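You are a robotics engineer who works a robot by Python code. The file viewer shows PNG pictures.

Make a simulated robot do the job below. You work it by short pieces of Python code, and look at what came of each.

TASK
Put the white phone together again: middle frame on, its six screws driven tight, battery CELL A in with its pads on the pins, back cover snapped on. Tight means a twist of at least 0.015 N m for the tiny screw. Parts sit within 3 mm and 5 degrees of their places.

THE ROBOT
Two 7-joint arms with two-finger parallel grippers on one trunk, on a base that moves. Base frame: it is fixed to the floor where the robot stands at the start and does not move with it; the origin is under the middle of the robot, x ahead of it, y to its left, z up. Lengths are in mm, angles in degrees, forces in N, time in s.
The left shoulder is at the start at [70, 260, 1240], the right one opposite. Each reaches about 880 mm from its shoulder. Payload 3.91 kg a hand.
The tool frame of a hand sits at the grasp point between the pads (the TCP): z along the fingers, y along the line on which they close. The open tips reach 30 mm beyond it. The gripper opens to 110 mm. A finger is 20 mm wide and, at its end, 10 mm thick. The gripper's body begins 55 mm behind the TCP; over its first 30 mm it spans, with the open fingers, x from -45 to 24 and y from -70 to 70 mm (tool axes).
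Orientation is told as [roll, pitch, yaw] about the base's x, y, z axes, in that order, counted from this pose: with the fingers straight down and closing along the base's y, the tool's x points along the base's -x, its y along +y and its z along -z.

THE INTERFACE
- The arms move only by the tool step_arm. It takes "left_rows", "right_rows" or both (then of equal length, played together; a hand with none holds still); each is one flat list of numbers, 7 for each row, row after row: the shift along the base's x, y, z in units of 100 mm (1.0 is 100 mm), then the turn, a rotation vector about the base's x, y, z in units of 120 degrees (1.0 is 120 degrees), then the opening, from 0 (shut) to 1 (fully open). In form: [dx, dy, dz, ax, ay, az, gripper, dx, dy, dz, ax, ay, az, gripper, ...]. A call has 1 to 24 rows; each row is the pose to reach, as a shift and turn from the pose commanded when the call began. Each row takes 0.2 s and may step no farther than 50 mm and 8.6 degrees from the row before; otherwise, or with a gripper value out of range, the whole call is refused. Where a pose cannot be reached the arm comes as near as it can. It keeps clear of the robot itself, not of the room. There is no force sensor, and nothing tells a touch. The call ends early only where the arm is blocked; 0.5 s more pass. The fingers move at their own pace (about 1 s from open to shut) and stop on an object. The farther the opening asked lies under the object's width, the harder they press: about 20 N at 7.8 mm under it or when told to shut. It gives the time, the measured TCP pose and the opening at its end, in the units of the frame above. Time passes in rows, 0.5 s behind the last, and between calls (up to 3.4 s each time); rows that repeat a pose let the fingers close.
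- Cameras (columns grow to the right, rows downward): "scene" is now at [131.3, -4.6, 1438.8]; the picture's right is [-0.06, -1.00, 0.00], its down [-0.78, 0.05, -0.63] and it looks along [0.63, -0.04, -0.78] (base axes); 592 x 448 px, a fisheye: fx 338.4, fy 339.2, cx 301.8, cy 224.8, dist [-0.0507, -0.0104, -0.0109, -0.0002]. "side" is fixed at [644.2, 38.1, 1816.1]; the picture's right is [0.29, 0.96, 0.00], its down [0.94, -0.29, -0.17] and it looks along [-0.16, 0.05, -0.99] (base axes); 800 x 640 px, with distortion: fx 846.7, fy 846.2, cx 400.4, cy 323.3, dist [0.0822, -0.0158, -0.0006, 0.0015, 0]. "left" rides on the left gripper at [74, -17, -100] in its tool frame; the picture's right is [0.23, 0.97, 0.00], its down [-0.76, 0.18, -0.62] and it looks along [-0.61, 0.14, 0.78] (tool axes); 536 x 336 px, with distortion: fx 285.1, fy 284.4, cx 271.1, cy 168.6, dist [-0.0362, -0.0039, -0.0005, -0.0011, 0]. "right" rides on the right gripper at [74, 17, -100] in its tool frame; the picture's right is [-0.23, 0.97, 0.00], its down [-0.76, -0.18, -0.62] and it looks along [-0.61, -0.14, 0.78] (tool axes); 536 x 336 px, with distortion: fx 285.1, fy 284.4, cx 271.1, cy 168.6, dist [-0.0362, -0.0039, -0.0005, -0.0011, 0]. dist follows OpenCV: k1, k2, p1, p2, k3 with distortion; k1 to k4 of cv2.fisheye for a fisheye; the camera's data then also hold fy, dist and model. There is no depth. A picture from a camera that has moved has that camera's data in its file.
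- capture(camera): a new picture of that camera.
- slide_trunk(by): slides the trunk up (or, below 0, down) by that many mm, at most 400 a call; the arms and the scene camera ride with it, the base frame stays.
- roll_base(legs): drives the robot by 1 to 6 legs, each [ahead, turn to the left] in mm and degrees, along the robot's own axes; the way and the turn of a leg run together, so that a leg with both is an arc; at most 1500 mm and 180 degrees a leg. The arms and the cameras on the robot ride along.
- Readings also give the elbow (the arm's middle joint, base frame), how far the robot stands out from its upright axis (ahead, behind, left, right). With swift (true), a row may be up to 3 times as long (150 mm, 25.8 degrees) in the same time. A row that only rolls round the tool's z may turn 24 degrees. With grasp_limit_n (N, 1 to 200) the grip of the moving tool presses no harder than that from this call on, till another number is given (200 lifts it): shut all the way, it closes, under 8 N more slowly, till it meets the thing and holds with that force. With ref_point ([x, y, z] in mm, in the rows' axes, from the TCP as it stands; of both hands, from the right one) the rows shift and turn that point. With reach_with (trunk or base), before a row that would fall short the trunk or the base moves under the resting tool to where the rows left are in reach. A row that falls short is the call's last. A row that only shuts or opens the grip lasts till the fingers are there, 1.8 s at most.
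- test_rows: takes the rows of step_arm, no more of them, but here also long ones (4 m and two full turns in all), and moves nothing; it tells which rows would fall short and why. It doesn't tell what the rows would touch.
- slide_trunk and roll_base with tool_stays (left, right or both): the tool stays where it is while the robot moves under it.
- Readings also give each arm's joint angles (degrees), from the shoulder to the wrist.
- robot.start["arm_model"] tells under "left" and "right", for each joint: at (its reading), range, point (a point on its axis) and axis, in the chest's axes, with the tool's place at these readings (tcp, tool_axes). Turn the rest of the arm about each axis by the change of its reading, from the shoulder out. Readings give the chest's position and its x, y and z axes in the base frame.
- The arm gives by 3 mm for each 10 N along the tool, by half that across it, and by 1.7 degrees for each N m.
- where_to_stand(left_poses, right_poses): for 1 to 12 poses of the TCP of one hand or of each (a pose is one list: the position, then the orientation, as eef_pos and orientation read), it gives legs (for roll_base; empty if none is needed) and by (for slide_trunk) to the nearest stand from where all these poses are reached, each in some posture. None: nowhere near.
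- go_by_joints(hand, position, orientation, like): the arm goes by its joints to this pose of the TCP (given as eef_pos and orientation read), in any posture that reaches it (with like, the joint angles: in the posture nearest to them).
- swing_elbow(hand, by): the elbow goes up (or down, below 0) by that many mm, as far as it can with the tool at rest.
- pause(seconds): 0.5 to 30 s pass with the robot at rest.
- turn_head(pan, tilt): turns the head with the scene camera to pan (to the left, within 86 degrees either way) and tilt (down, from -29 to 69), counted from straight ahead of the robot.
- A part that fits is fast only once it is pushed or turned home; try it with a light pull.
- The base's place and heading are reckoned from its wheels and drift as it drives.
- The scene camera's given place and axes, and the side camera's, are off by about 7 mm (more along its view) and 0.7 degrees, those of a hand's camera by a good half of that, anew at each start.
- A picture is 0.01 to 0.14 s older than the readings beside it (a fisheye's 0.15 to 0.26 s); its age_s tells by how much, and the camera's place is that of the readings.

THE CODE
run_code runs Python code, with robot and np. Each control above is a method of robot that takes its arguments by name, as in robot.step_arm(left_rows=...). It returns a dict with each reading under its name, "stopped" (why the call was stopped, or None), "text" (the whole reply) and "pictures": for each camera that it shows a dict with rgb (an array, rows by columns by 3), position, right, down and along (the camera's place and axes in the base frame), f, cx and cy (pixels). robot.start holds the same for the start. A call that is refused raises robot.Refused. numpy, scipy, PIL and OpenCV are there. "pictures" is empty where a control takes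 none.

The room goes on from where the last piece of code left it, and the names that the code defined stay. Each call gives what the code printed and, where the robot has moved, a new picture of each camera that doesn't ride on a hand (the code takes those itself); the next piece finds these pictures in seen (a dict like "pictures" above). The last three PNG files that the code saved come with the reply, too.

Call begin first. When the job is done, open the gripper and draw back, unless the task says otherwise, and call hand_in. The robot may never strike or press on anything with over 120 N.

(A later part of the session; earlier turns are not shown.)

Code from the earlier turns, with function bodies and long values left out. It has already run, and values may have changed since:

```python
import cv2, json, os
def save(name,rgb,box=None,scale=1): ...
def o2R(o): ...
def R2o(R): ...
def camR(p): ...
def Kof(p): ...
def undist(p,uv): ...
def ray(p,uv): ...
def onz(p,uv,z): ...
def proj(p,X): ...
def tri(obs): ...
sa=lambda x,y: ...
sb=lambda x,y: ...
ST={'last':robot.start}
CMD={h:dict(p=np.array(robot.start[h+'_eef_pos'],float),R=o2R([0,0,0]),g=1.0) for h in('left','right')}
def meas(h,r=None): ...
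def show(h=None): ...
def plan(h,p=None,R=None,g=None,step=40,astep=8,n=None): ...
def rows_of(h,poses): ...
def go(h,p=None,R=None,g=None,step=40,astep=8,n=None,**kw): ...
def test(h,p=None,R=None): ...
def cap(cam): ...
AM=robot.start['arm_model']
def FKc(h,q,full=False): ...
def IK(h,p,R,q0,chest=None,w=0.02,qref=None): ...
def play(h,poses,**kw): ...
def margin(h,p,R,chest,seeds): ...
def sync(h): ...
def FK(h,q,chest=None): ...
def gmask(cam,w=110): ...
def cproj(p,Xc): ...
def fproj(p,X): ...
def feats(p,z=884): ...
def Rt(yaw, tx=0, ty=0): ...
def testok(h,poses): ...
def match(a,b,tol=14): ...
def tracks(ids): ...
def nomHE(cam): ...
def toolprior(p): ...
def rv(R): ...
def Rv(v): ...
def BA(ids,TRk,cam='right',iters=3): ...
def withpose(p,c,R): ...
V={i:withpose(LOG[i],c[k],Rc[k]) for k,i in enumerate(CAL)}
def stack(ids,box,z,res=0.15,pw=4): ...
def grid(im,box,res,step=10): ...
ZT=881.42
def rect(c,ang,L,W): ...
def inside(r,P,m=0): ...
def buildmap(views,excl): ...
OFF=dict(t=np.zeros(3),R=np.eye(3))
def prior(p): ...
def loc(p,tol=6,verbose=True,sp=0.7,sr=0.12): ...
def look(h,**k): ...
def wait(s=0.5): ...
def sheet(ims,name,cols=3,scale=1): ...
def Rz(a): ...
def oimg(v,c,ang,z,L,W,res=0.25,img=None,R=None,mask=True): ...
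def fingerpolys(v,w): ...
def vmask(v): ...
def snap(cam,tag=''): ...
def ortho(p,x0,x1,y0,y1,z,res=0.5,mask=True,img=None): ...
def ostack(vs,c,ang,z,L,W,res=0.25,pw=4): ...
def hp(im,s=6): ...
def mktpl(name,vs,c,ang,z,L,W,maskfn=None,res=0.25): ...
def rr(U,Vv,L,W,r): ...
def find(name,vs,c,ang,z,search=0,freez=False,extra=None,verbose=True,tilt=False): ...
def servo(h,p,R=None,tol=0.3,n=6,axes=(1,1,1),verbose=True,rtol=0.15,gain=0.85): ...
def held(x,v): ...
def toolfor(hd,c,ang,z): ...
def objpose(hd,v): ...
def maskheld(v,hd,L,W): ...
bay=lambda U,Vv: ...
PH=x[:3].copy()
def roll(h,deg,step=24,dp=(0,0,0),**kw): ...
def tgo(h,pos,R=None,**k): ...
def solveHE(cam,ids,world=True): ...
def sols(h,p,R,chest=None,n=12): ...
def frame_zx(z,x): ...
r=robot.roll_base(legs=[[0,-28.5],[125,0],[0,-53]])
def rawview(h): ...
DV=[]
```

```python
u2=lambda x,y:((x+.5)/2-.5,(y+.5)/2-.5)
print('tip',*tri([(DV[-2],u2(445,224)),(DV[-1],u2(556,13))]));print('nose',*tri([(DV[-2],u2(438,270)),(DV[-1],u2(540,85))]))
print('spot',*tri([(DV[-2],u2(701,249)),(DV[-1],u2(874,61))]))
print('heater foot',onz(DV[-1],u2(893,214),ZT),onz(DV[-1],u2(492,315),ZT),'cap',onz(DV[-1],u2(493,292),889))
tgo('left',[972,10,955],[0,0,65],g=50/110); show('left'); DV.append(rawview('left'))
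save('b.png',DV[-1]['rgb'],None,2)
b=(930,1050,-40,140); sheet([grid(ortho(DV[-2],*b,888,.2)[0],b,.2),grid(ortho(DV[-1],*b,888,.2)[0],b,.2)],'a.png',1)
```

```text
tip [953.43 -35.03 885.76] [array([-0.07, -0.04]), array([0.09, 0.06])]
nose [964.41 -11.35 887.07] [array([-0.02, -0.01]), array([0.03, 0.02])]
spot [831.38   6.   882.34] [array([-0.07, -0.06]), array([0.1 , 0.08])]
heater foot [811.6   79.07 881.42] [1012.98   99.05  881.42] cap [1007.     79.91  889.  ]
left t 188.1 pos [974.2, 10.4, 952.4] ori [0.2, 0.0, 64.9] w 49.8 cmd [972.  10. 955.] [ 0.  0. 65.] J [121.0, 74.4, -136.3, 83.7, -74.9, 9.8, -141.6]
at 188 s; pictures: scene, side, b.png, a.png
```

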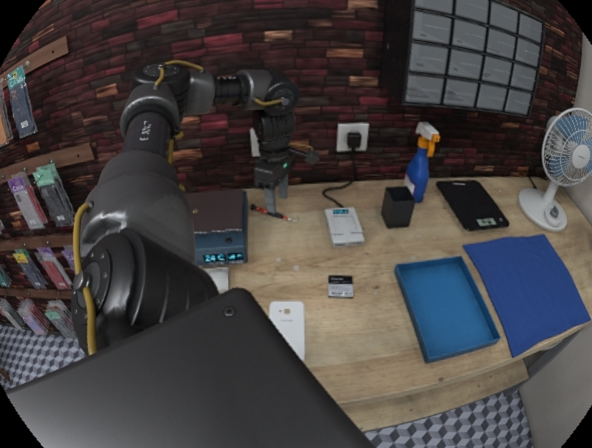

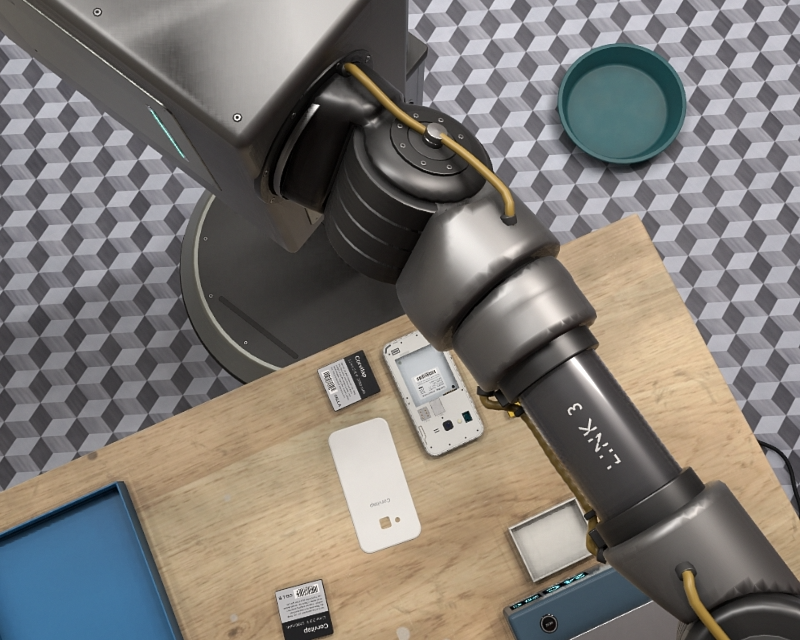

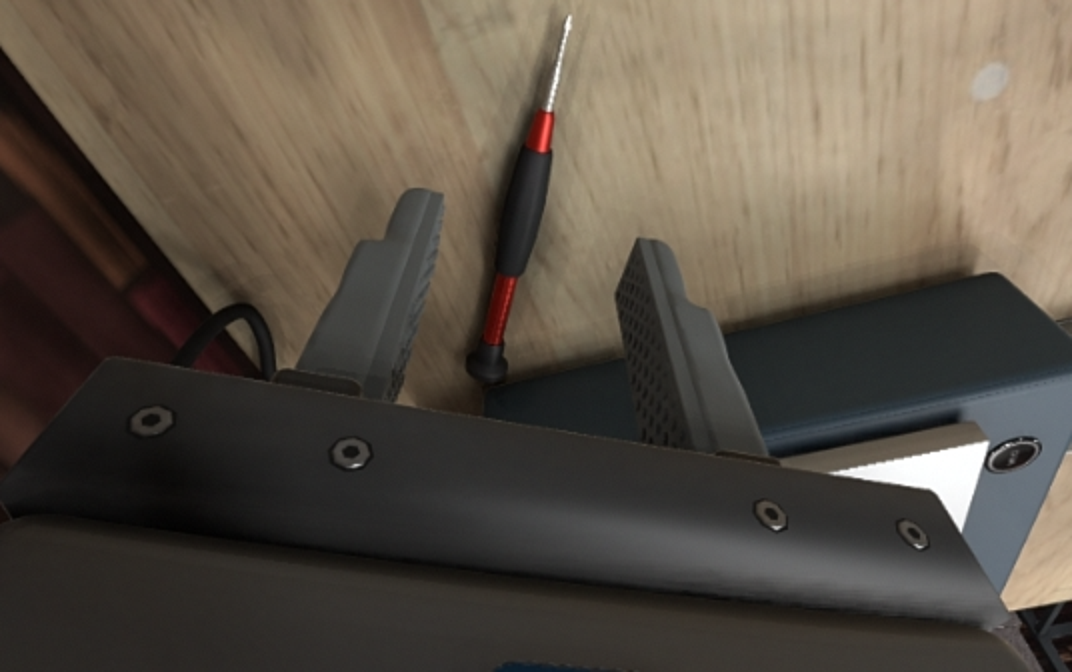

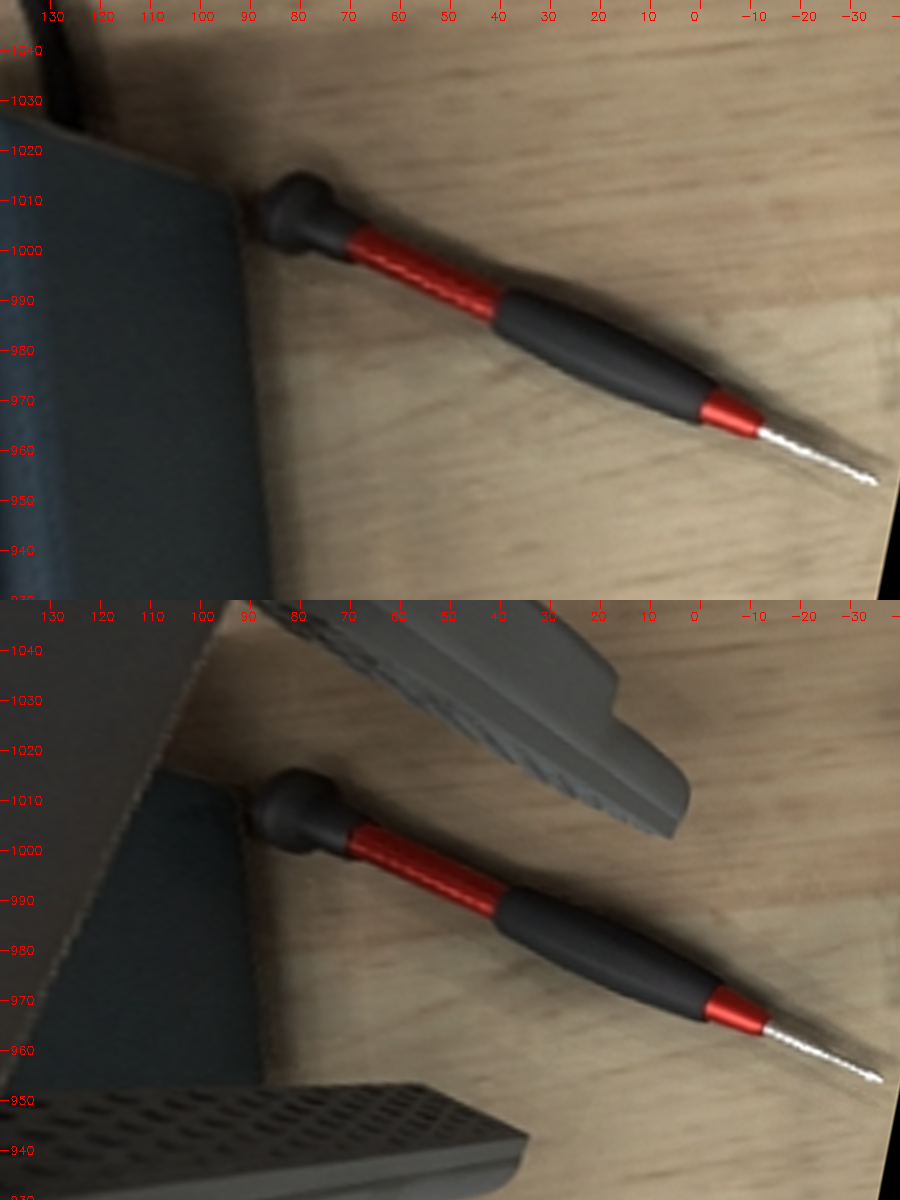

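```python
def rservo(h,p,R=None,tol=1.0,n=3):
    p=np.array(p,float)
    for i in range(n+1):
        v=rawview(h); e=p-v['p']
        if np.linalg.norm(e)<tol or i==n: break
        go(h,CMD[h]['p']+e*.8)
    print('rservo',v['p'],e,R2o(v['R'])); return v
DRV0=dict(tip=np.array([953.5,-35.2]),ang=65.4,base=ST['last']['robot x, y, heading'])
gp=DRV0['tip']+45*Rz(65.4)[:2,0]
go('left',[*gp,930],[0,0,65.4],g=40/110,step=15); v=rservo('left',[*gp,928])
b=(940,1020,-45,95); im1=grid(ortho(v,*b,887,.2)[0],b,.2)
go('left',CMD['left']['p']+[0,0,-15.5],step=6); v=rservo('left',[*gp,912.3])
save('a.png',v['rgb'],None,1.6);save('b.png',im1); DRV0['J']=ST['last']['left_joint angles']; DRV0['p']=v['p']
```

```text
rservo [972.02   6.   928.88] [ 0.21 -0.28 -0.88] [ 0.23  0.01 65.35]
rservo [972.26   5.47 913.09] [-0.03  0.24 -0.79] [ 0.26 -0.01 65.34]
at 191 s; pictures: scene, side, a.png, b.png
```

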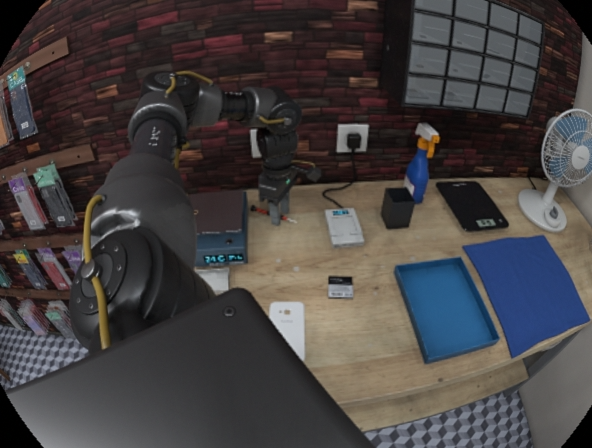

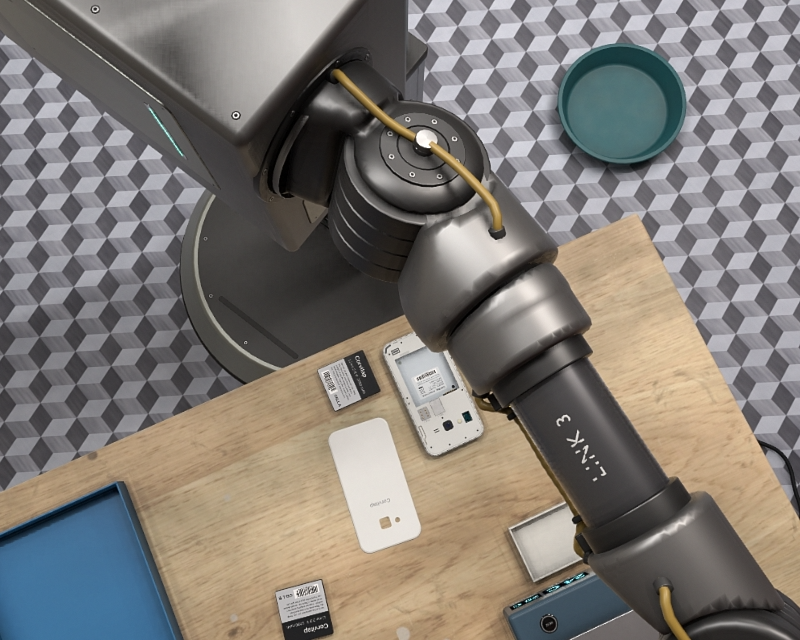

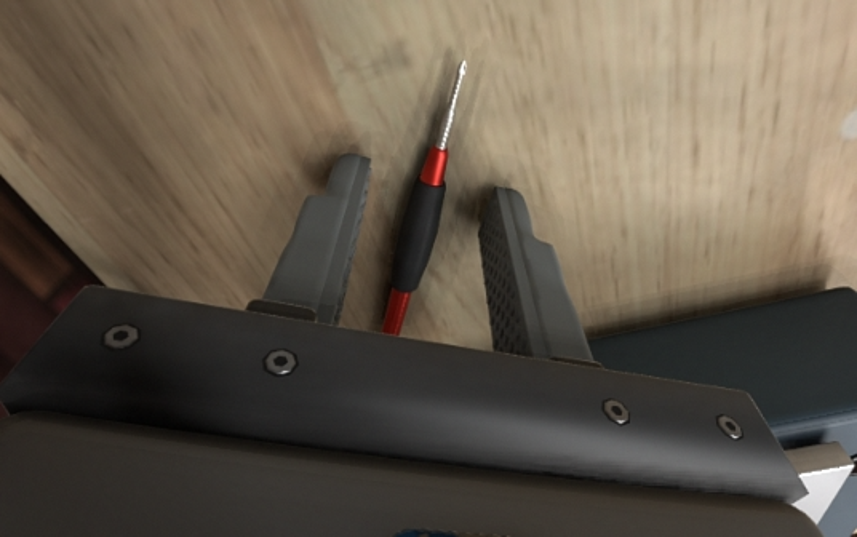

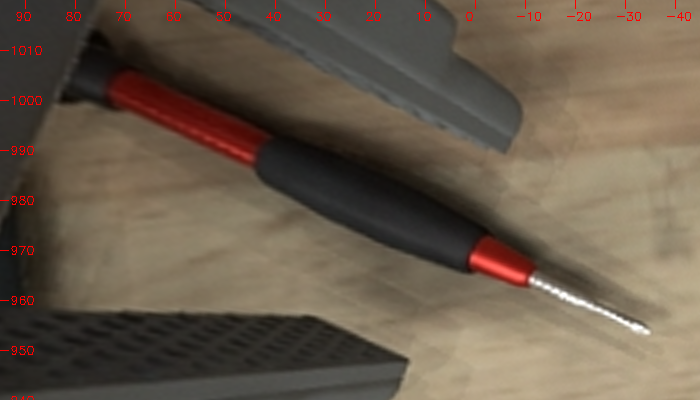

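```python
go('left',CMD['left']['p']+[0,0,-1.2]); go('left',g=0,grasp_limit_n=20); go('left',n=3); show('left'); v0=rawview('left')
go('left',CMD['left']['p']+[-4,-9,30],step=8); show('left'); v=rawview('left')
sheet([v0['rgb'],v['rgb']],'a.png',2,1.4)
```

```text
left t 193.0 pos [972.7, 6.8, 911.7] ori [0.3, 0.0, 65.3] w 11.0 cmd [972.25   5.74 911.8 ] [ 0.   0.  65.4] J [109.3, 73.7, -130.8, 82.0, -68.9, 8.5, -140.5]
left t 194.2 pos [968.1, -0.4, 942.0] ori [0.2, 0.1, 65.4] w 11.0 cmd [968.25  -3.26 941.8 ] [ 0.   0.  65.4] J [113.3, 73.9, -129.0, 83.7, -74.4, 8.3, -139.7]
at 194 s; pictures: scene, side, a.png
```

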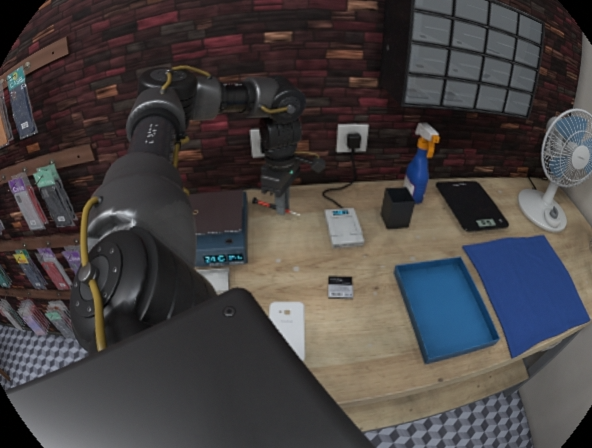

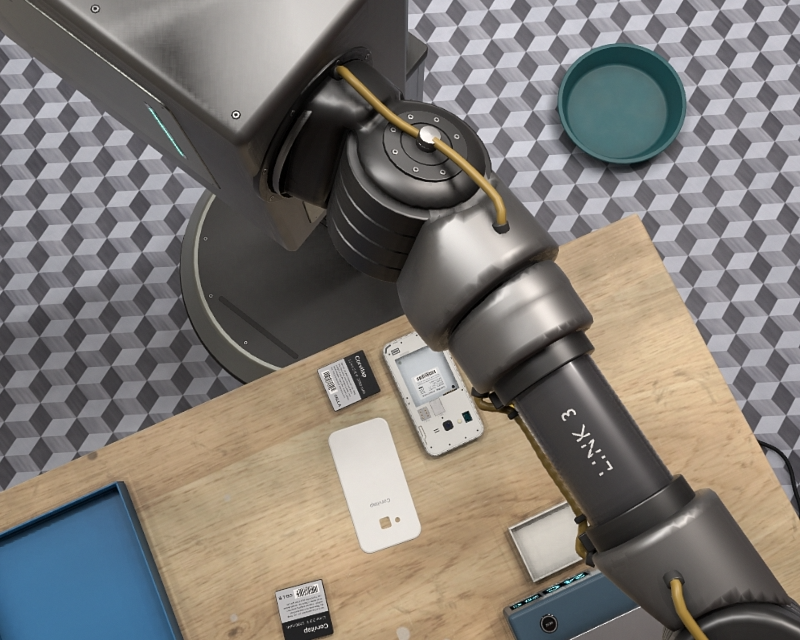

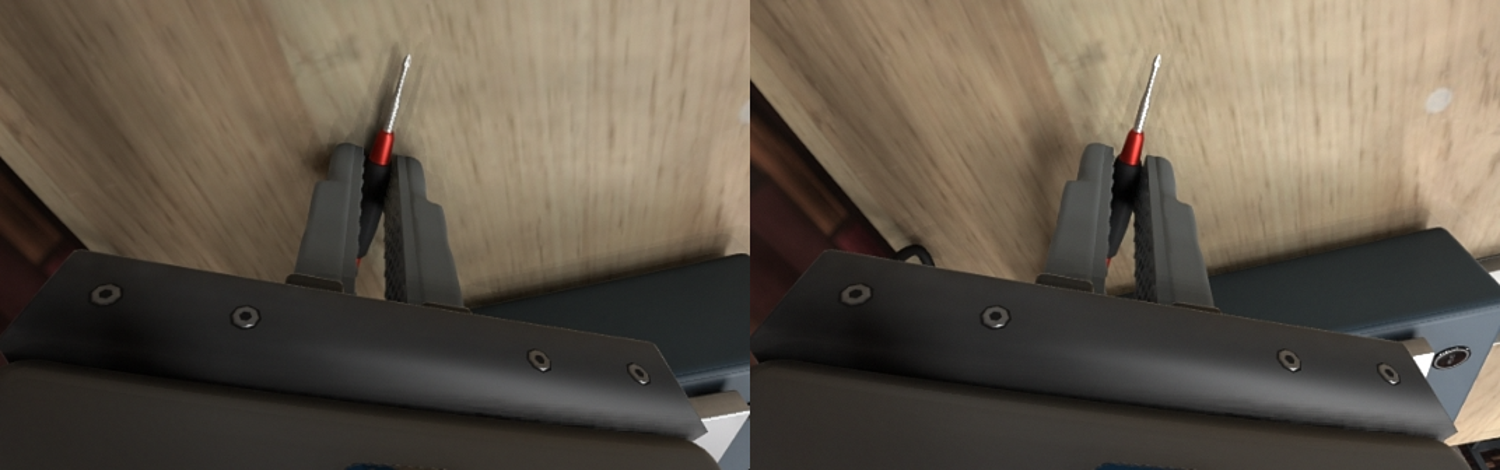

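```python
for pos in ([960,-15,1020],[900,-80,1030],[780,-220,1060],[600,-320,1080]):
    if not tgo('left',pos,[0,0,65],step=30): break
show('left')
r=robot.roll_base(legs=[[0,56.3],[-125,0],[0,28]]); ST['last']=r; print(r['text']); sync('left');sync('right')
ST['last']=robot.turn_head(pan=-15,tilt=50)
```

```text
left t 201.5 pos [601.8, -321.1, 1082.4] ori [0.0, 0.2, 64.8] w 11.0 cmd [ 600. -320. 1080.] [ 0.  0. 65.] J [119.7, 20.9, -111.3, 110.8, -70.6, 22.2, -60.3]
time: 207.3
left_eef_pos: [414.1, 371.8, 1083.7]
left_orientation: [0.1, 0.0, 152.7]
left_width: 11.0
left_joint angles: [119.6, 20.9, -111.2, 110.7, -70.7, 22.3, -60.4]
left_elbow: [222.0, 508.7, 1404.5]
right_eef_pos: [553.7, -137.7, 1078.3]
right_orientation: [0.3, -0.1, -177.8]
right_width: 109.8
right_joint angles: [150.7, 50.0, -146.6, 143.7, -60.3, 17.6, 19.0]
right_elbow: [546.8, -354.9, 1443.5]
trunk travel left (down, up): [-744.0, 196.0]
robot x, y, heading: [82.1, -8.0, 31.4]
stands out: [563.0, 284.0, 438.0, 619.0]
chest position: [78.7, -9.4, 1233.0]
chest axes: [[0.853, 0.5219, -0.0001], [-0.5219, 0.853, 0.0004], [0.0003, -0.0003, 1.0]]
head pan, tilt: [55.1, 42.1]
at 209 s; pictures: scene, side
```

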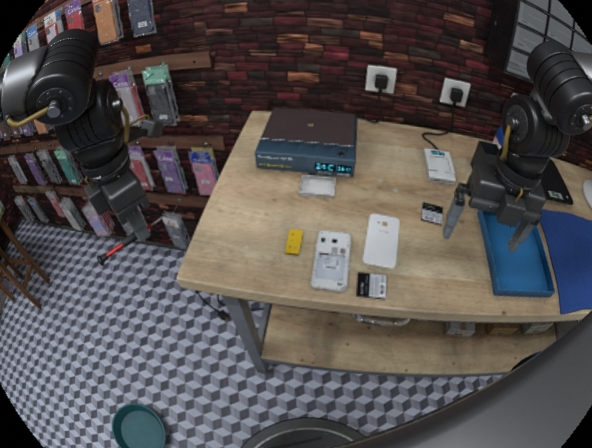

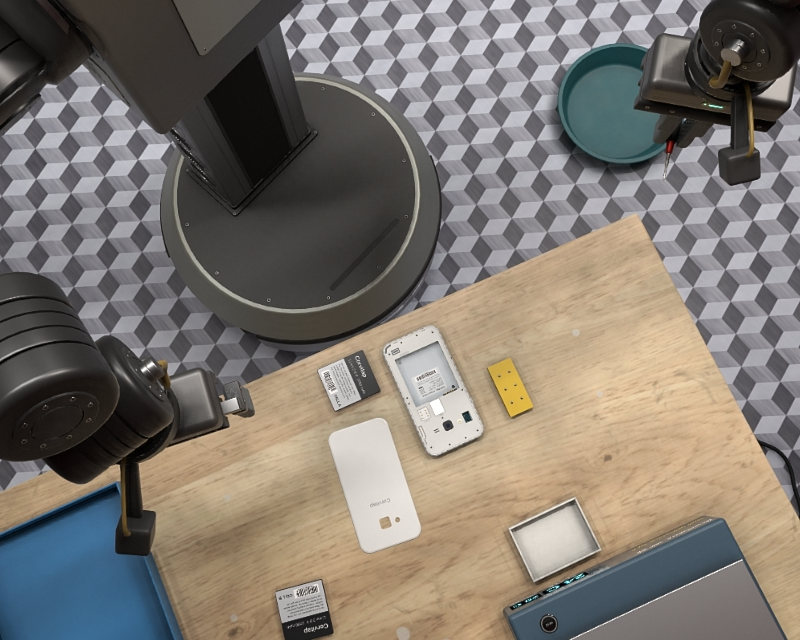

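```python
def sync(h):
    p,R=meas(h); CMD[h].update(p=OFF['R']@p+OFF['t'],R=OFF['R']@R)
def rows_of(h,poses):
    c=CMD[h]; out=[]
    for p,R,g in poses:
        out+=list(OFF['R'].T@(p-c['p'])/100)+list(OFF['R'].T@rv(R@c['R'].T)/120)+[float(g)]
    return [float(x) for x in out]
def play(h,poses,**kw):
    for i in range(0,len(poses),24):
        ch=poses[i:i+24]
        r=robot.step_arm(**{h+'_rows':rows_of(h,ch)},**kw); ST['last']=r
        odd=[k+': '+str(r[k]) for k in r if k not in robot.start and 'joints allow' not in k and k!='pictures']
        if r['stopped'] or odd:
            print('NOTE',r['stopped'],odd)
            if r['stopped'] or any('reach' in o or 'block' in o for o in odd):
                sync(h); CMD[h]['g']=ch[-1][2]; return False
        CMD[h]=dict(p=ch[-1][0].copy(),R=ch[-1][1].copy(),g=ch[-1][2])
    return True
def setOFF(vs):
    pr=[toolprior(v) for v in vs]
    a=np.mean([rv(v['R']@tR.T)[2] for v,(tp,tR) in zip(vs,pr)]); R=Rz(a)
    t=np.mean([v['p']-R@tp for v,(tp,tR) in zip(vs,pr)],0)
    old=dict(OFF);OFF.update(R=R,t=t)
    for h in CMD:
        CMD[h]['p']=R@old['R'].T@(CMD[h]['p']-old['t'])+t; CMD[h]['R']=R@old['R'].T@CMD[h]['R']
    print('OFF',a,t,'res',np.array([v['p']-R@tp-t for v,(tp,tR) in zip(vs,pr)]).ravel())
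vs=[]
for pos,o in [([570,-40,1010],[0,0,190]),([580,60,980],[0,0,200]),([570,150,970],[0,0,230]),([580,60,980],[0,0,150])]:
    if tgo('right',pos,o): vs.append(loc(snap('right'),tol=25,sp=15,sr=2))
setOFF(vs)
vs=[loc(v) for v in vs]; setOFF(vs)
x=find('frame',vs,PH[:2],PH[2],889.35)
```

```text
loc 143 p [ 570.21  -40.26 1008.83] o [   0.05    0.1  -170.1 ] n 337 / 478 sd [0.16 0.07 0.05] vs read [ 0.41 -0.43 -0.44]
loc 144 p [580.5   55.9  979.32] o [  -0.06    0.14 -160.16] n 253 / 377 sd [0.1  0.08 0.05] vs read [-0.59 -1.49  0.12]
loc 145 p [569.92 148.49 969.16] o [   0.08   -0.31 -130.01] n 205 / 333 sd [0.11 0.09 0.06] vs read [ 0.63 -1.52 -1.14]
loc 146 p [580.43  57.63 981.82] o [ -0.22   0.11 149.86] n 491 / 618 sd [0.06 0.04 0.04] vs read [ 0.65 -0.93 -0.59]
OFF -0.023894540824208763 [-0.92 -0.21 -1.19] res [ 0.22  0.33  0.27 -0.73 -0.09  0.4  -0.02 -1.04 -0.64  0.53  0.8  -0.03]
loc 143 p [ 570.    -40.26 1008.88] o [   0.05    0.19 -170.1 ] n 333 / 423 sd [0.13 0.07 0.05] vs read [0.01 0.33 0.32]
loc 144 p [580.55  55.88 979.26] o [  -0.08    0.12 -160.16] n 239 / 323 sd [0.09 0.08 0.05] vs read [-0.68 -0.11  0.34]
loc 145 p [569.91 148.45 969.14] o [   0.06   -0.3  -130.02] n 210 / 286 sd [0.09 0.08 0.05] vs read [-0.02 -1.08 -0.67]
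loc 146 p [580.38  57.68 981.79] o [ -0.22   0.12 149.86] n 500 / 575 sd [0.06 0.04 0.04] vs read [ 0.48  0.84 -0.06]
OFF -0.024981860496649307 [-0.94 -0.19 -1.21] res [ 0.18  0.33  0.28 -0.7  -0.1   0.39 -0.01 -1.05 -0.64  0.53  0.82 -0.03]
frame x,y,ang,z,tilt [569.9   97.87   8.   889.35   0.     0.  ] ncc [0.85 0.87 0.86 0.89]
at 216 s; pictures: scene, side
```

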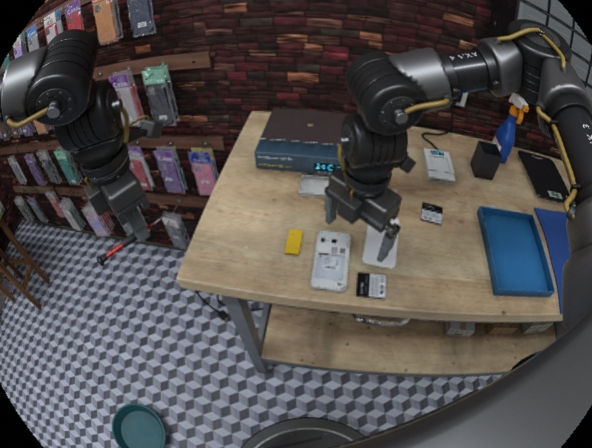

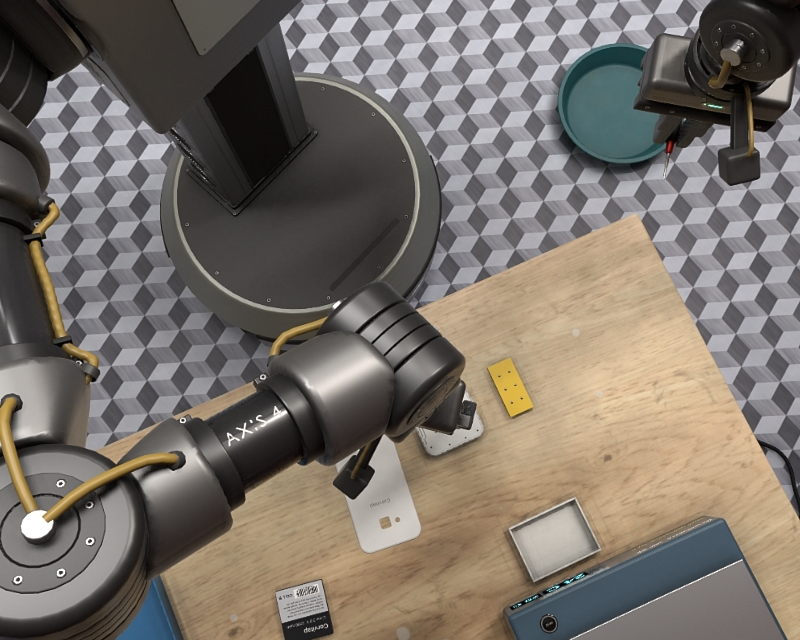

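```python
tgo('right',[610,-20,1060],[0,0,190])
zA=np.array([np.cos(np.radians(-22)),np.sin(np.radians(-22)),0])
RA=frame_zx(zA,[0,0,-1]); PA=np.array([530,225,1010.])
ok=tgo('left',[480,290,1060],[0,0,245]) and tgo('left',[490,280,1050],[0,0,338]); show('left')
ok=ok and tgo('left',[510,250,1040],frame_zx(zA+[0,0,-1],[0,0,-1])); show('left'); print(ST['last']['left_elbow'])
ok=ok and tgo('left',PA,RA); show('left'); print(ST['last']['left_elbow'])
v=rawview('left'); save('a.png',v['rgb'],None,1.5)
```

```text
left t 223.0 pos [491.8, 281.6, 1050.7] ori [0.0, 0.3, -22.1] w 11.0 cmd [ 490.  280. 1050.] [  0.   0. -22.] J [113.3, 3.2, -109.0, 94.6, -70.8, 21.9, 127.7]
left t 224.6 pos [508.8, 252.0, 1040.3] ori [0.4, -45.0, -22.4] w 11.0 cmd [ 510.  250. 1040.] [ -0. -45. -22.] J [99.4, 22.7, -102.6, 121.9, -43.5, -27.9, 126.8]
[246.1, 535.0, 1284.9]
code37:7: UserWarning: Gimbal lock detected. Setting third angle to zero since it is not possible to uniquely determine all angles.
  ok=ok and tgo('left',PA,RA); show('left'); print(ST['last']['left_elbow'])
left t 226.4 pos [530.6, 226.6, 1013.4] ori [36.2, -89.7, -57.8] w 11.0 cmd [ 530.  225. 1010.] [-22. -90.   0.] J [54.8, 29.3, -95.3, 116.6, 28.5, -26.0, 47.3]
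[157.7, 529.7, 1031.1]
at 226 s; pictures: scene, side, a.png
```

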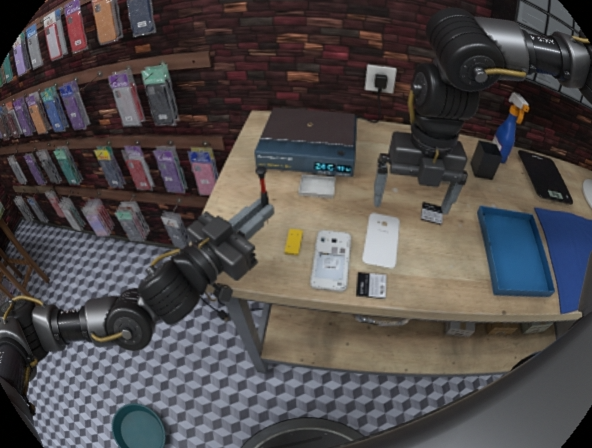

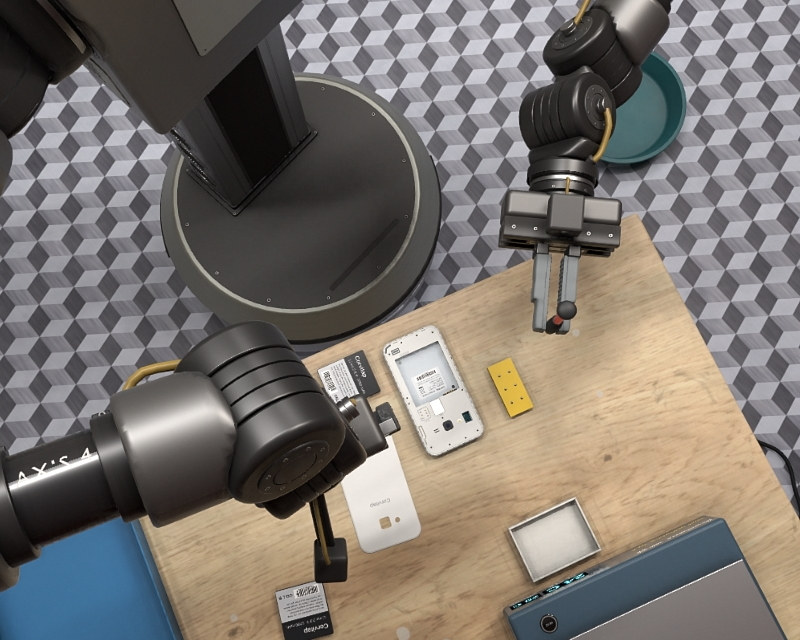

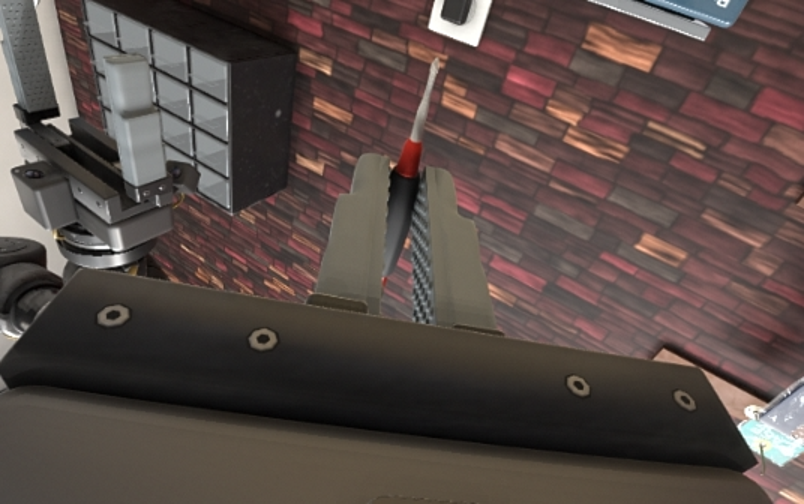

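```python
import warnings; warnings.filterwarnings('ignore')
HV=[]
for pos,o in [([610,120,1090],[0,0,140]),([560,160,1090],[0,0,95]),([600,175,1090],[0,0,135]),([605,205,1090],[0,0,170])]:
    if not tgo('right',pos,o): break
    HV.append(look('right'))
sheet([v['rgb'] for v in HV],'a.png',2,1.4)
```

```text
loc 148 p [ 610.01  119.16 1089.8 ] o [  0.28  -0.1  140.12] n 373 / 419 sd [0.24 0.2  0.17] vs read [0.97 0.33 0.95]
loc 149 p [ 561.14  161.61 1092.5 ] o [-0.16  0.31 94.8 ] n 460 / 530 sd [0.22 0.17 0.12] vs read [ 1.22 -0.7   0.56]
loc 150 p [ 601.16  174.68 1092.64] o [ -0.14   0.25 134.78] n 419 / 470 sd [0.27 0.25 0.12] vs read [ 1.61 -0.59  0.68]
loc 151 p [ 606.08  204.44 1092.57] o [  0.22   0.   169.73] n 332 / 387 sd [0.25 0.16 0.13] vs read [ 0.74 -1.04  0.2 ]
at 233 s; pictures: scene, side, a.png
```

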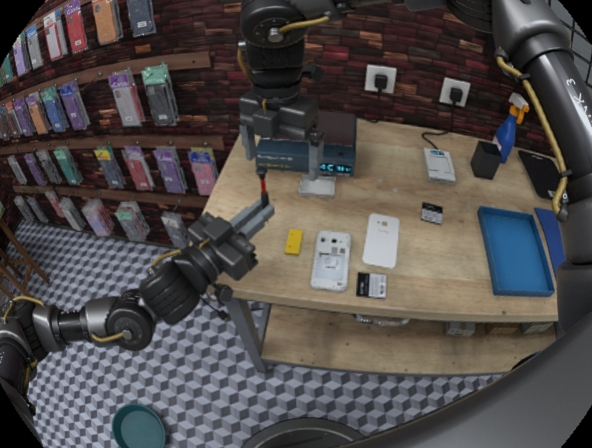

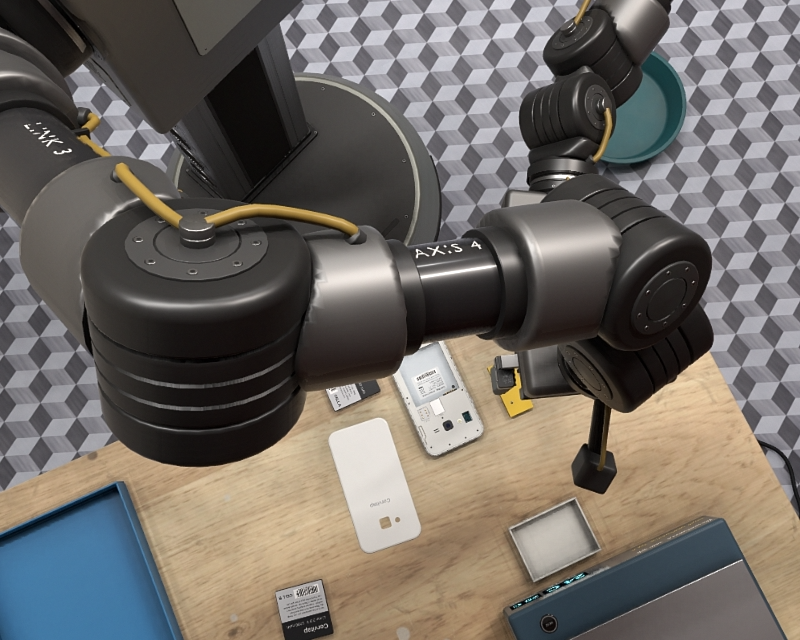

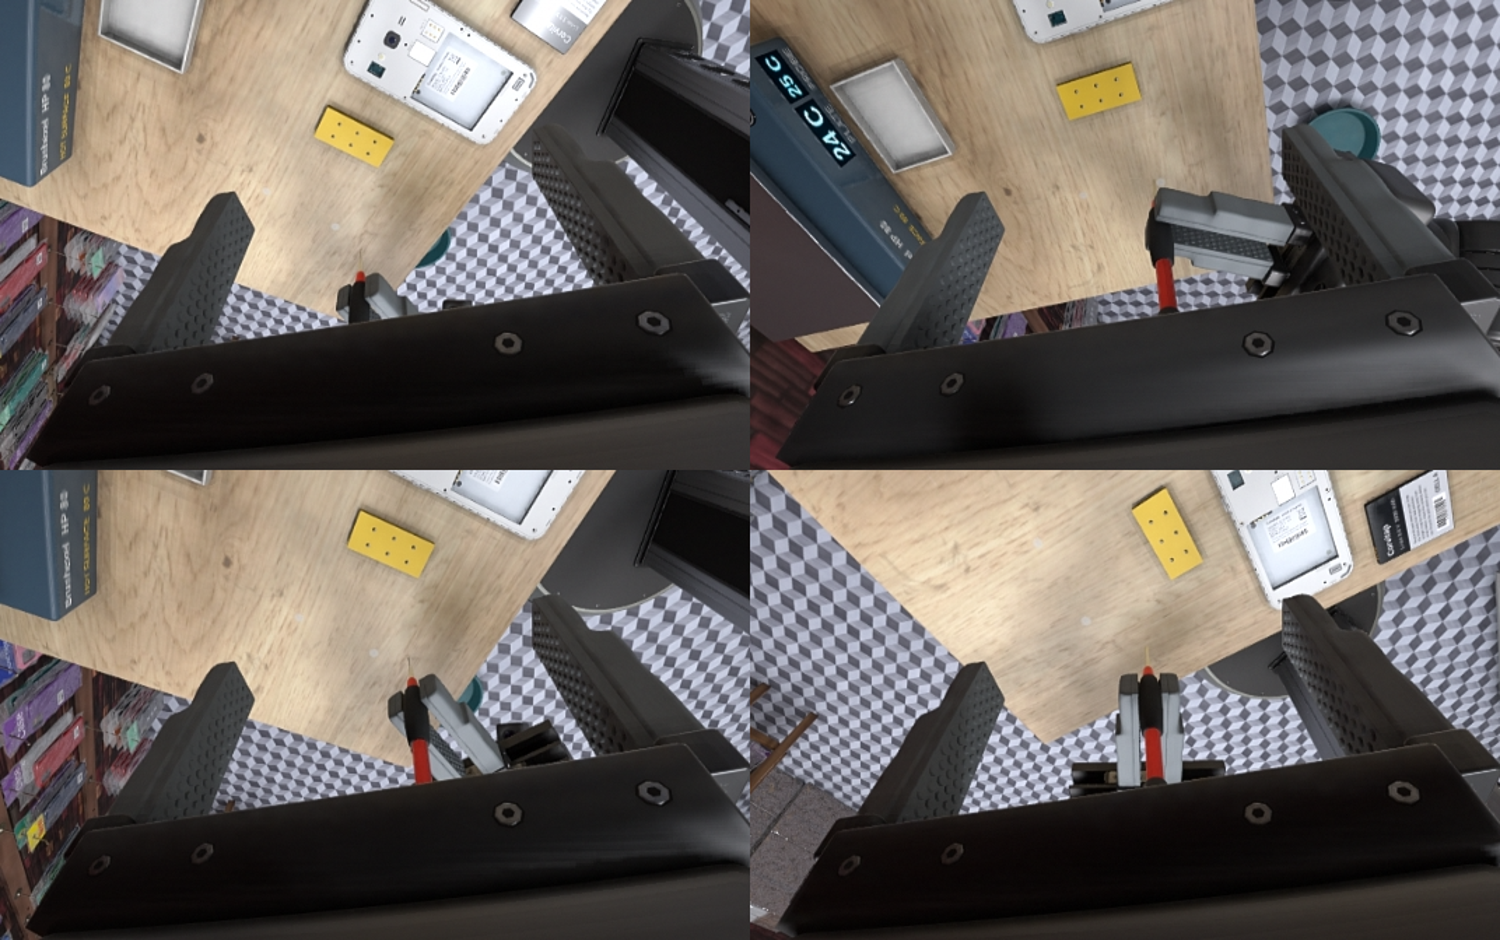

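```python
def bill(v,tip,d,s0=-8,s1=140,w=12,res=0.2):
    # picture on the plane through the driver's axis that faces the camera; d points from tip to cap
    n=np.cross(d,v['position']-tip);n/=np.linalg.norm(n)
    ss=np.arange(s1,s0,-res);ts=np.arange(-w,w+1e-6,res);S_,T_=np.meshgrid(ss,ts,indexing='ij')
    uv=fproj(v,(tip+S_[...,None]*d+T_[...,None]*n).reshape(-1,3)).reshape(*S_.shape,2).astype(np.float32)
    return cv2.remap(v['rgb'],uv[...,0],uv[...,1],cv2.INTER_CUBIC),ss,ts,n
def redobs(v,tip,d,segs=((28,37),(88,112))):
    im,ss,ts,n=bill(v,tip,d);f=im.astype(float);red=(f[...,0]-np.maximum(f[...,1],f[...,2]))/(f[...,0]+25)
    out=[]
    for a,b in segs:
        for s in np.arange(a,b,2.):
            k=(ss>=s)&(ss<s+2);pr=np.clip((red[k].mean(0)-.25)/.2,0,1);wd=pr.sum()*.2
            ex=7.5 if s>60 else 5.3+(s-27)*.17
            if abs(wd-ex)<1.6 and pr[0]==0 and pr[-1]==0: out.append((s+1,(pr*ts).sum()/pr.sum(),n,wd))
    return out
def fitaxis(vs,tip,d,verbose=True):
    tip=np.array(tip,float);d=np.array(d,float);d/=np.linalg.norm(d)
    for it in range(4):
        e1=np.cross([0,1,0],d);e1/=np.linalg.norm(e1);e2=np.cross(d,e1);ob=[(k,)+o for k,v in enumerate(vs) for o in redobs(v,tip,d)]
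        A=np.array([[n@e1,n@e2,n@e1*s,n@e2*s] for k,s,t,n,w in ob]);b=np.array([o[2] for o in ob]);w=np.ones(len(b))
        for _ in range(5):
            x=np.linalg.lstsq(A*w[:,None],b*w,rcond=None)[0];r=b-A@x;w=1/np.sqrt(1+(r/.2)**2)
        tip=tip+x[0]*e1+x[1]*e2;d=d+x[2]*e1+x[3]*e2;d/=np.linalg.norm(d)
    if verbose:
        print('tip',tip,'tilt deg',np.degrees(d[:2]),'rms',r.std().round(2))
        for k in range(len(vs)):
            print('  ',[(int(m.sum()),float(r[m].mean().round(2))) for m in (np.array([o[0]==k and (o[1]>60)==hi for o in ob]) for hi in(False,True)) if m.any()],end='')
        print()
    return tip,d
vl=rawview('left'); tip0=vl['p']+vl['R']@[45,0,25]; print(tip0)
tip,d=fitaxis(HV,tip0,[0,0,1])
c=tip+d*125
go('right',[c[0],c[1],1092],[0,0,170],g=60/110,step=15)
for yaw in (170,210,250,130,90):
    if not tgo('right',[c[0],c[1],1092],[0,0,yaw]): break
    HV.append(look('right'))
tip,d=fitaxis(HV[4:],tip,d); tip,d=fitaxis(HV[1:],tip,d)
sheet([bill(v,tip,d)[0] for v in HV]+[bill(vl,tip,d)[0]],'a.png',10,1.2)
```

```text
[551.99 217.22 966.98]
tip [554.95 215.85 966.99] tilt deg [-0.96  0.1 ] rms 0.12
   [(4, -0.15)]   [(12, -0.01)]   [(3, 0.19), (10, 0.04)]   [(3, 0.02), (12, -0.04)]
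loc 153 p [ 553.91  216.24 1094.78] o [ -0.01   0.13 169.73] n 179 / 221 sd [0.34 0.34 0.18] vs read [ 0.48 -0.6   0.8 ]
loc 154 p [ 554.44  215.89 1092.64] o [   0.2    -0.02 -149.89] n 264 / 311 sd [0.26 0.16 0.17] vs read [ 1.15 -1.03  0.52]
loc 155 p [ 554.63  216.24 1093.48] o [   0.17   -0.17 -110.08] n 415 / 470 sd [0.19 0.13 0.15] vs read [ 1.98 -0.64  0.18]
loc 156 p [ 554.08  215.75 1093.04] o [ -0.25   0.   129.77] n 324 / 354 sd [0.28 0.32 0.12] vs read [ 0.83 -0.79  0.53]
loc 157 p [ 554.26  215.6  1093.22] o [-0.31 -0.04 90.12] n 313 / 353 sd [0.29 0.27 0.17] vs read [ 1.45 -0.52  0.55]
tip [555.16 215.77 966.99] tilt deg [-1.07  0.17] rms 0.17
   [(10, 0.05)]   [(10, 0.02)]   [(10, -0.43)]   [(10, -0.04)]   [(10, -0.04)]
tip [555.44 215.67 967.  ] tilt deg [-1.24  0.22] rms 0.15
   [(12, -0.02)]   [(3, 0.01), (10, 0.0)]   [(3, 0.01), (12, -0.07)]   [(10, 0.07)]   [(10, 0.02)]   [(10, -0.44)]   [(10, -0.02)]   [(10, -0.03)]
at 244 s; pictures: scene, side, a.png
```

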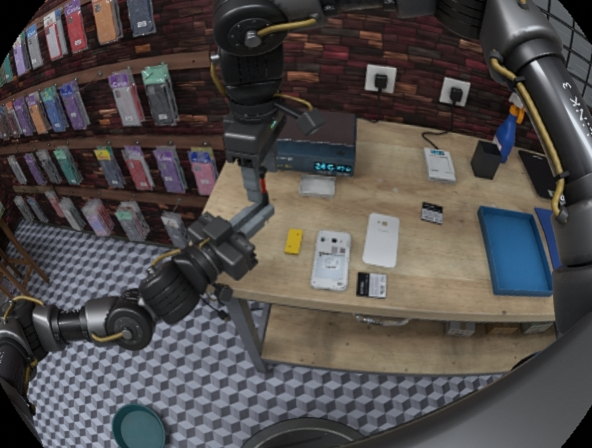

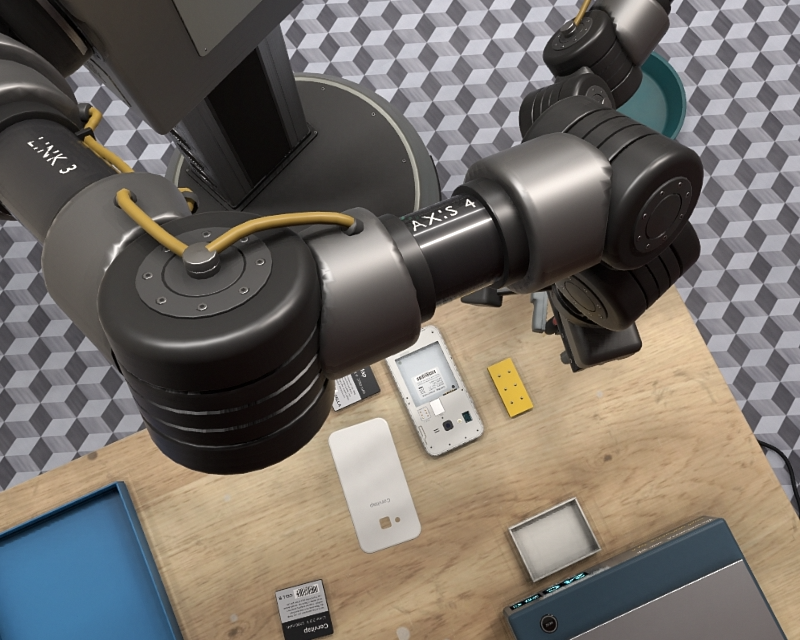

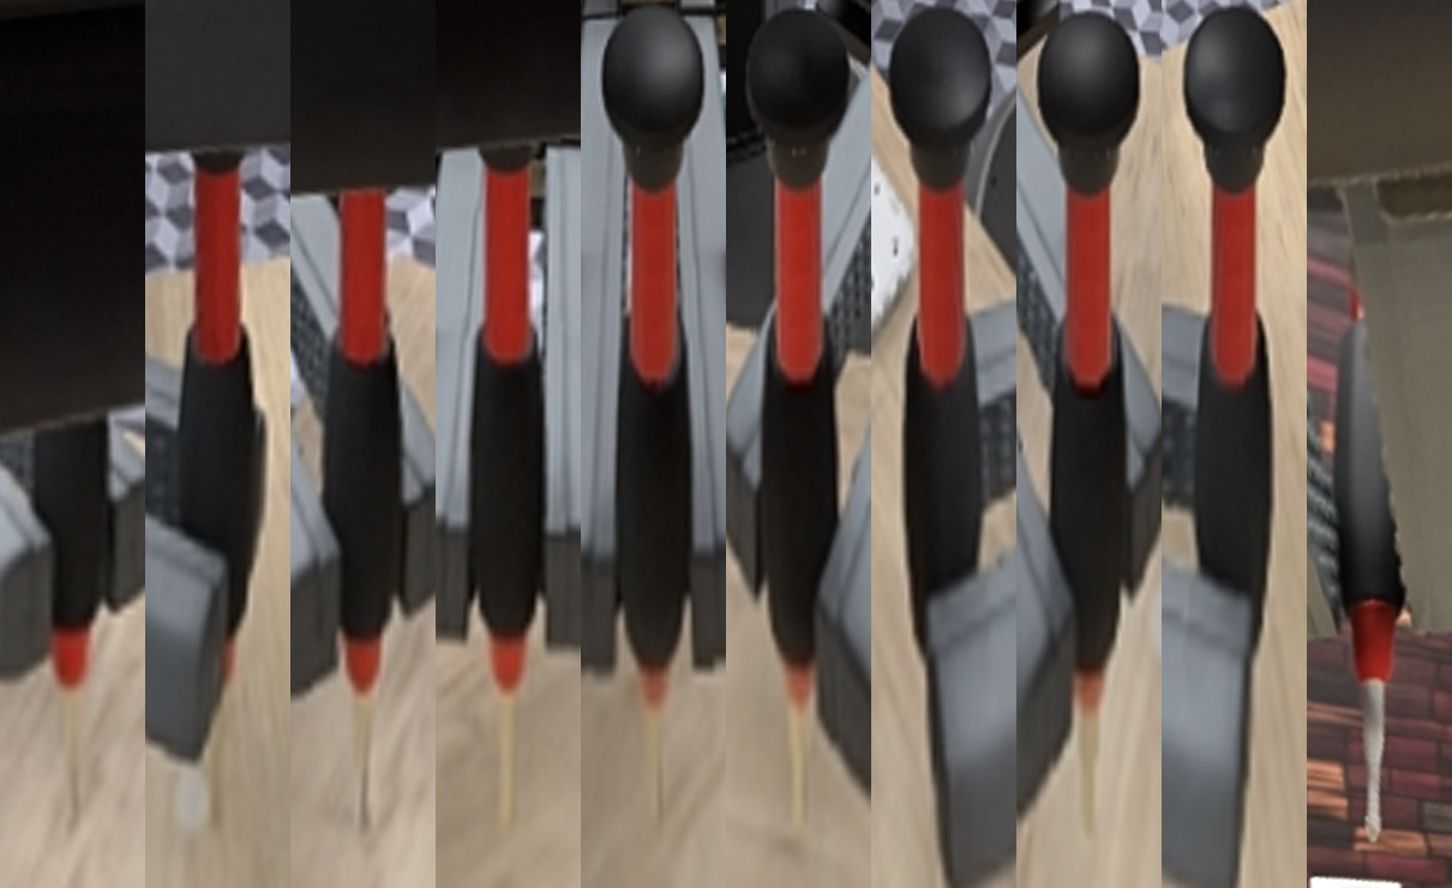

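```python
tipA=np.array([555.25,215.75,967.0]);dA=np.array([np.radians(-1.12),np.radians(.18),1]);dA/=np.linalg.norm(dA)
def RB(yaw,d): return frame_zx(-d,o2R([0,0,yaw])[:,0])
tgo('right',tipA+dA*125,RB(170,dA));tgo('right',tipA+dA*125,RB(248,dA),g=32/110)
v=servo('right',tipA+dA*110,RB(248,dA),tol=.6,rtol=.3,n=4)
tgo('right',CMD['right']['p']-dA*16,step=6)
v=servo('right',tipA+dA*92,RB(248,dA),tol=.35,rtol=.2,n=8)
vl=rawview('left')
sheet([v['rgb'],vl['rgb']],'a.png',2,1.4); show()
```

```text
servo 4 p [ 552.81  216.78 1076.89] err [ 0.29 -0.68  0.09] [ 0.33 -0.12  0.32] n 402 cmd-true [-1.48  0.63 -0.76]
servo 8 p [ 553.87  216.15 1059.26] err [-0.42 -0.11 -0.28] [-0.11 -0.08  0.28] n 427 cmd-true [-1.27  0.58 -2.  ]
left t 256.6 pos [530.3, 227.2, 1011.4] ori [26.6, -89.7, -48.3] w 11.0 cmd [ 530.  225. 1010.] [-22. -90.   0.] J [54.7, 29.2, -95.4, 116.4, 28.5, -25.8, 47.3]
right t 256.6 pos [554.2, 217.2, 1060.6] ori [0.9, 0.4, -112.1] w 31.3 cmd [ 552.6   216.73 1057.26] [   0.99    0.37 -112.07] J [124.0, 0.7, -127.5, 96.1, -50.8, 29.4, -32.1]
at 257 s; pictures: scene, side, a.png
```

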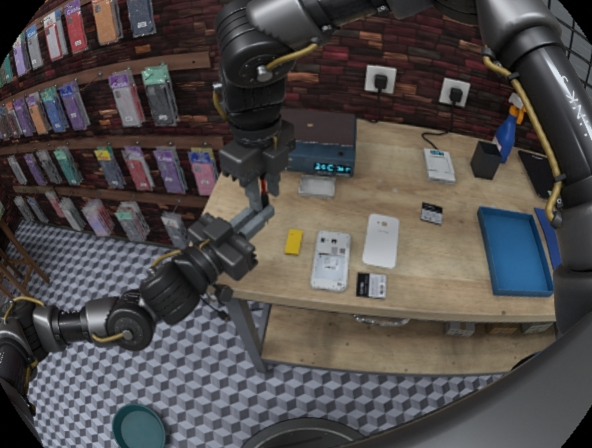

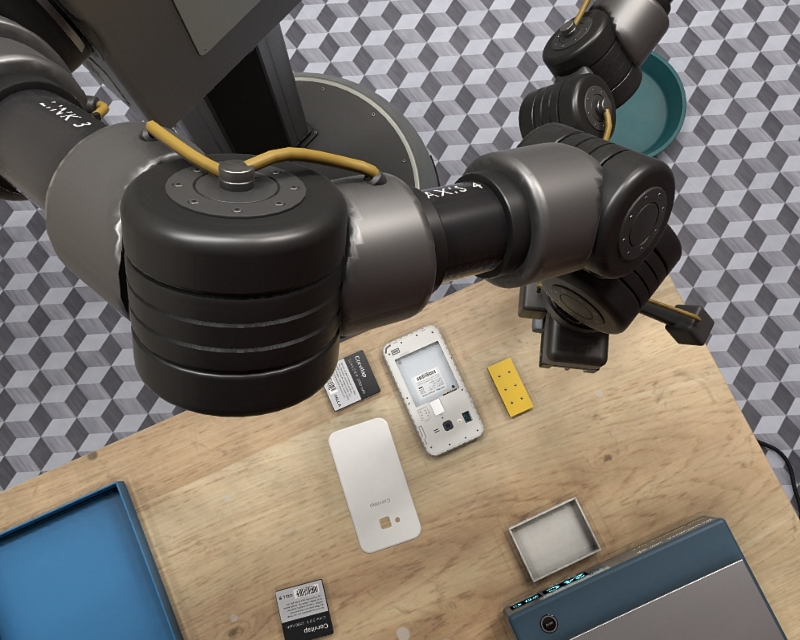

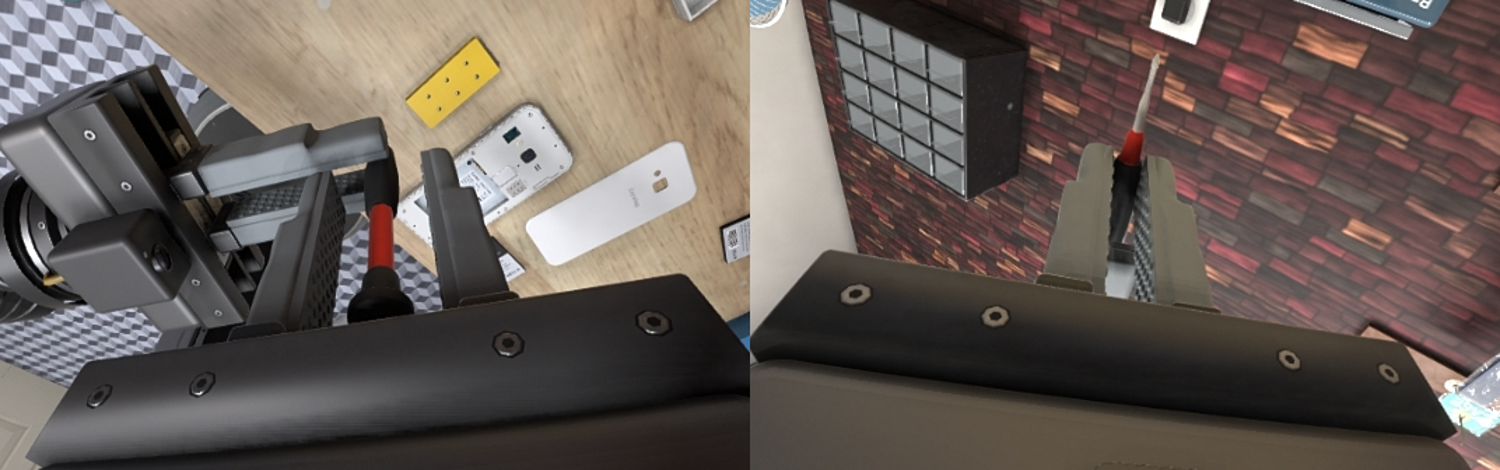

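```python
go('right',g=0,grasp_limit_n=200); go('right',n=4); show('right')
v=look('right'); vl=rawview('left')
sheet([v['rgb'],vl['rgb']],'a.png',2,1.4)
print('driver in tool',v['R'].T@(tipA-v['p']),np.degrees(v['R'].T@dA))
```

```text
right t 258.2 pos [554.2, 217.4, 1060.5] ori [0.9, 0.4, -112.0] w 14.8 cmd [ 552.6   216.73 1057.26] [   0.99    0.37 -112.07] J [124.0, 0.7, -127.5, 96.0, -50.8, 29.4, -32.1]
loc 173 p [ 554.04  216.45 1059.76] o [   1.04    0.35 -112.18] n 414 / 483 sd [0.15 0.09 0.12] vs read [ 1.59 -0.79  0.44]
driver in tool [-0.76 -0.3  92.76] [  0.1   -0.06 -57.3 ]
at 258 s; pictures: scene, side, a.png
```

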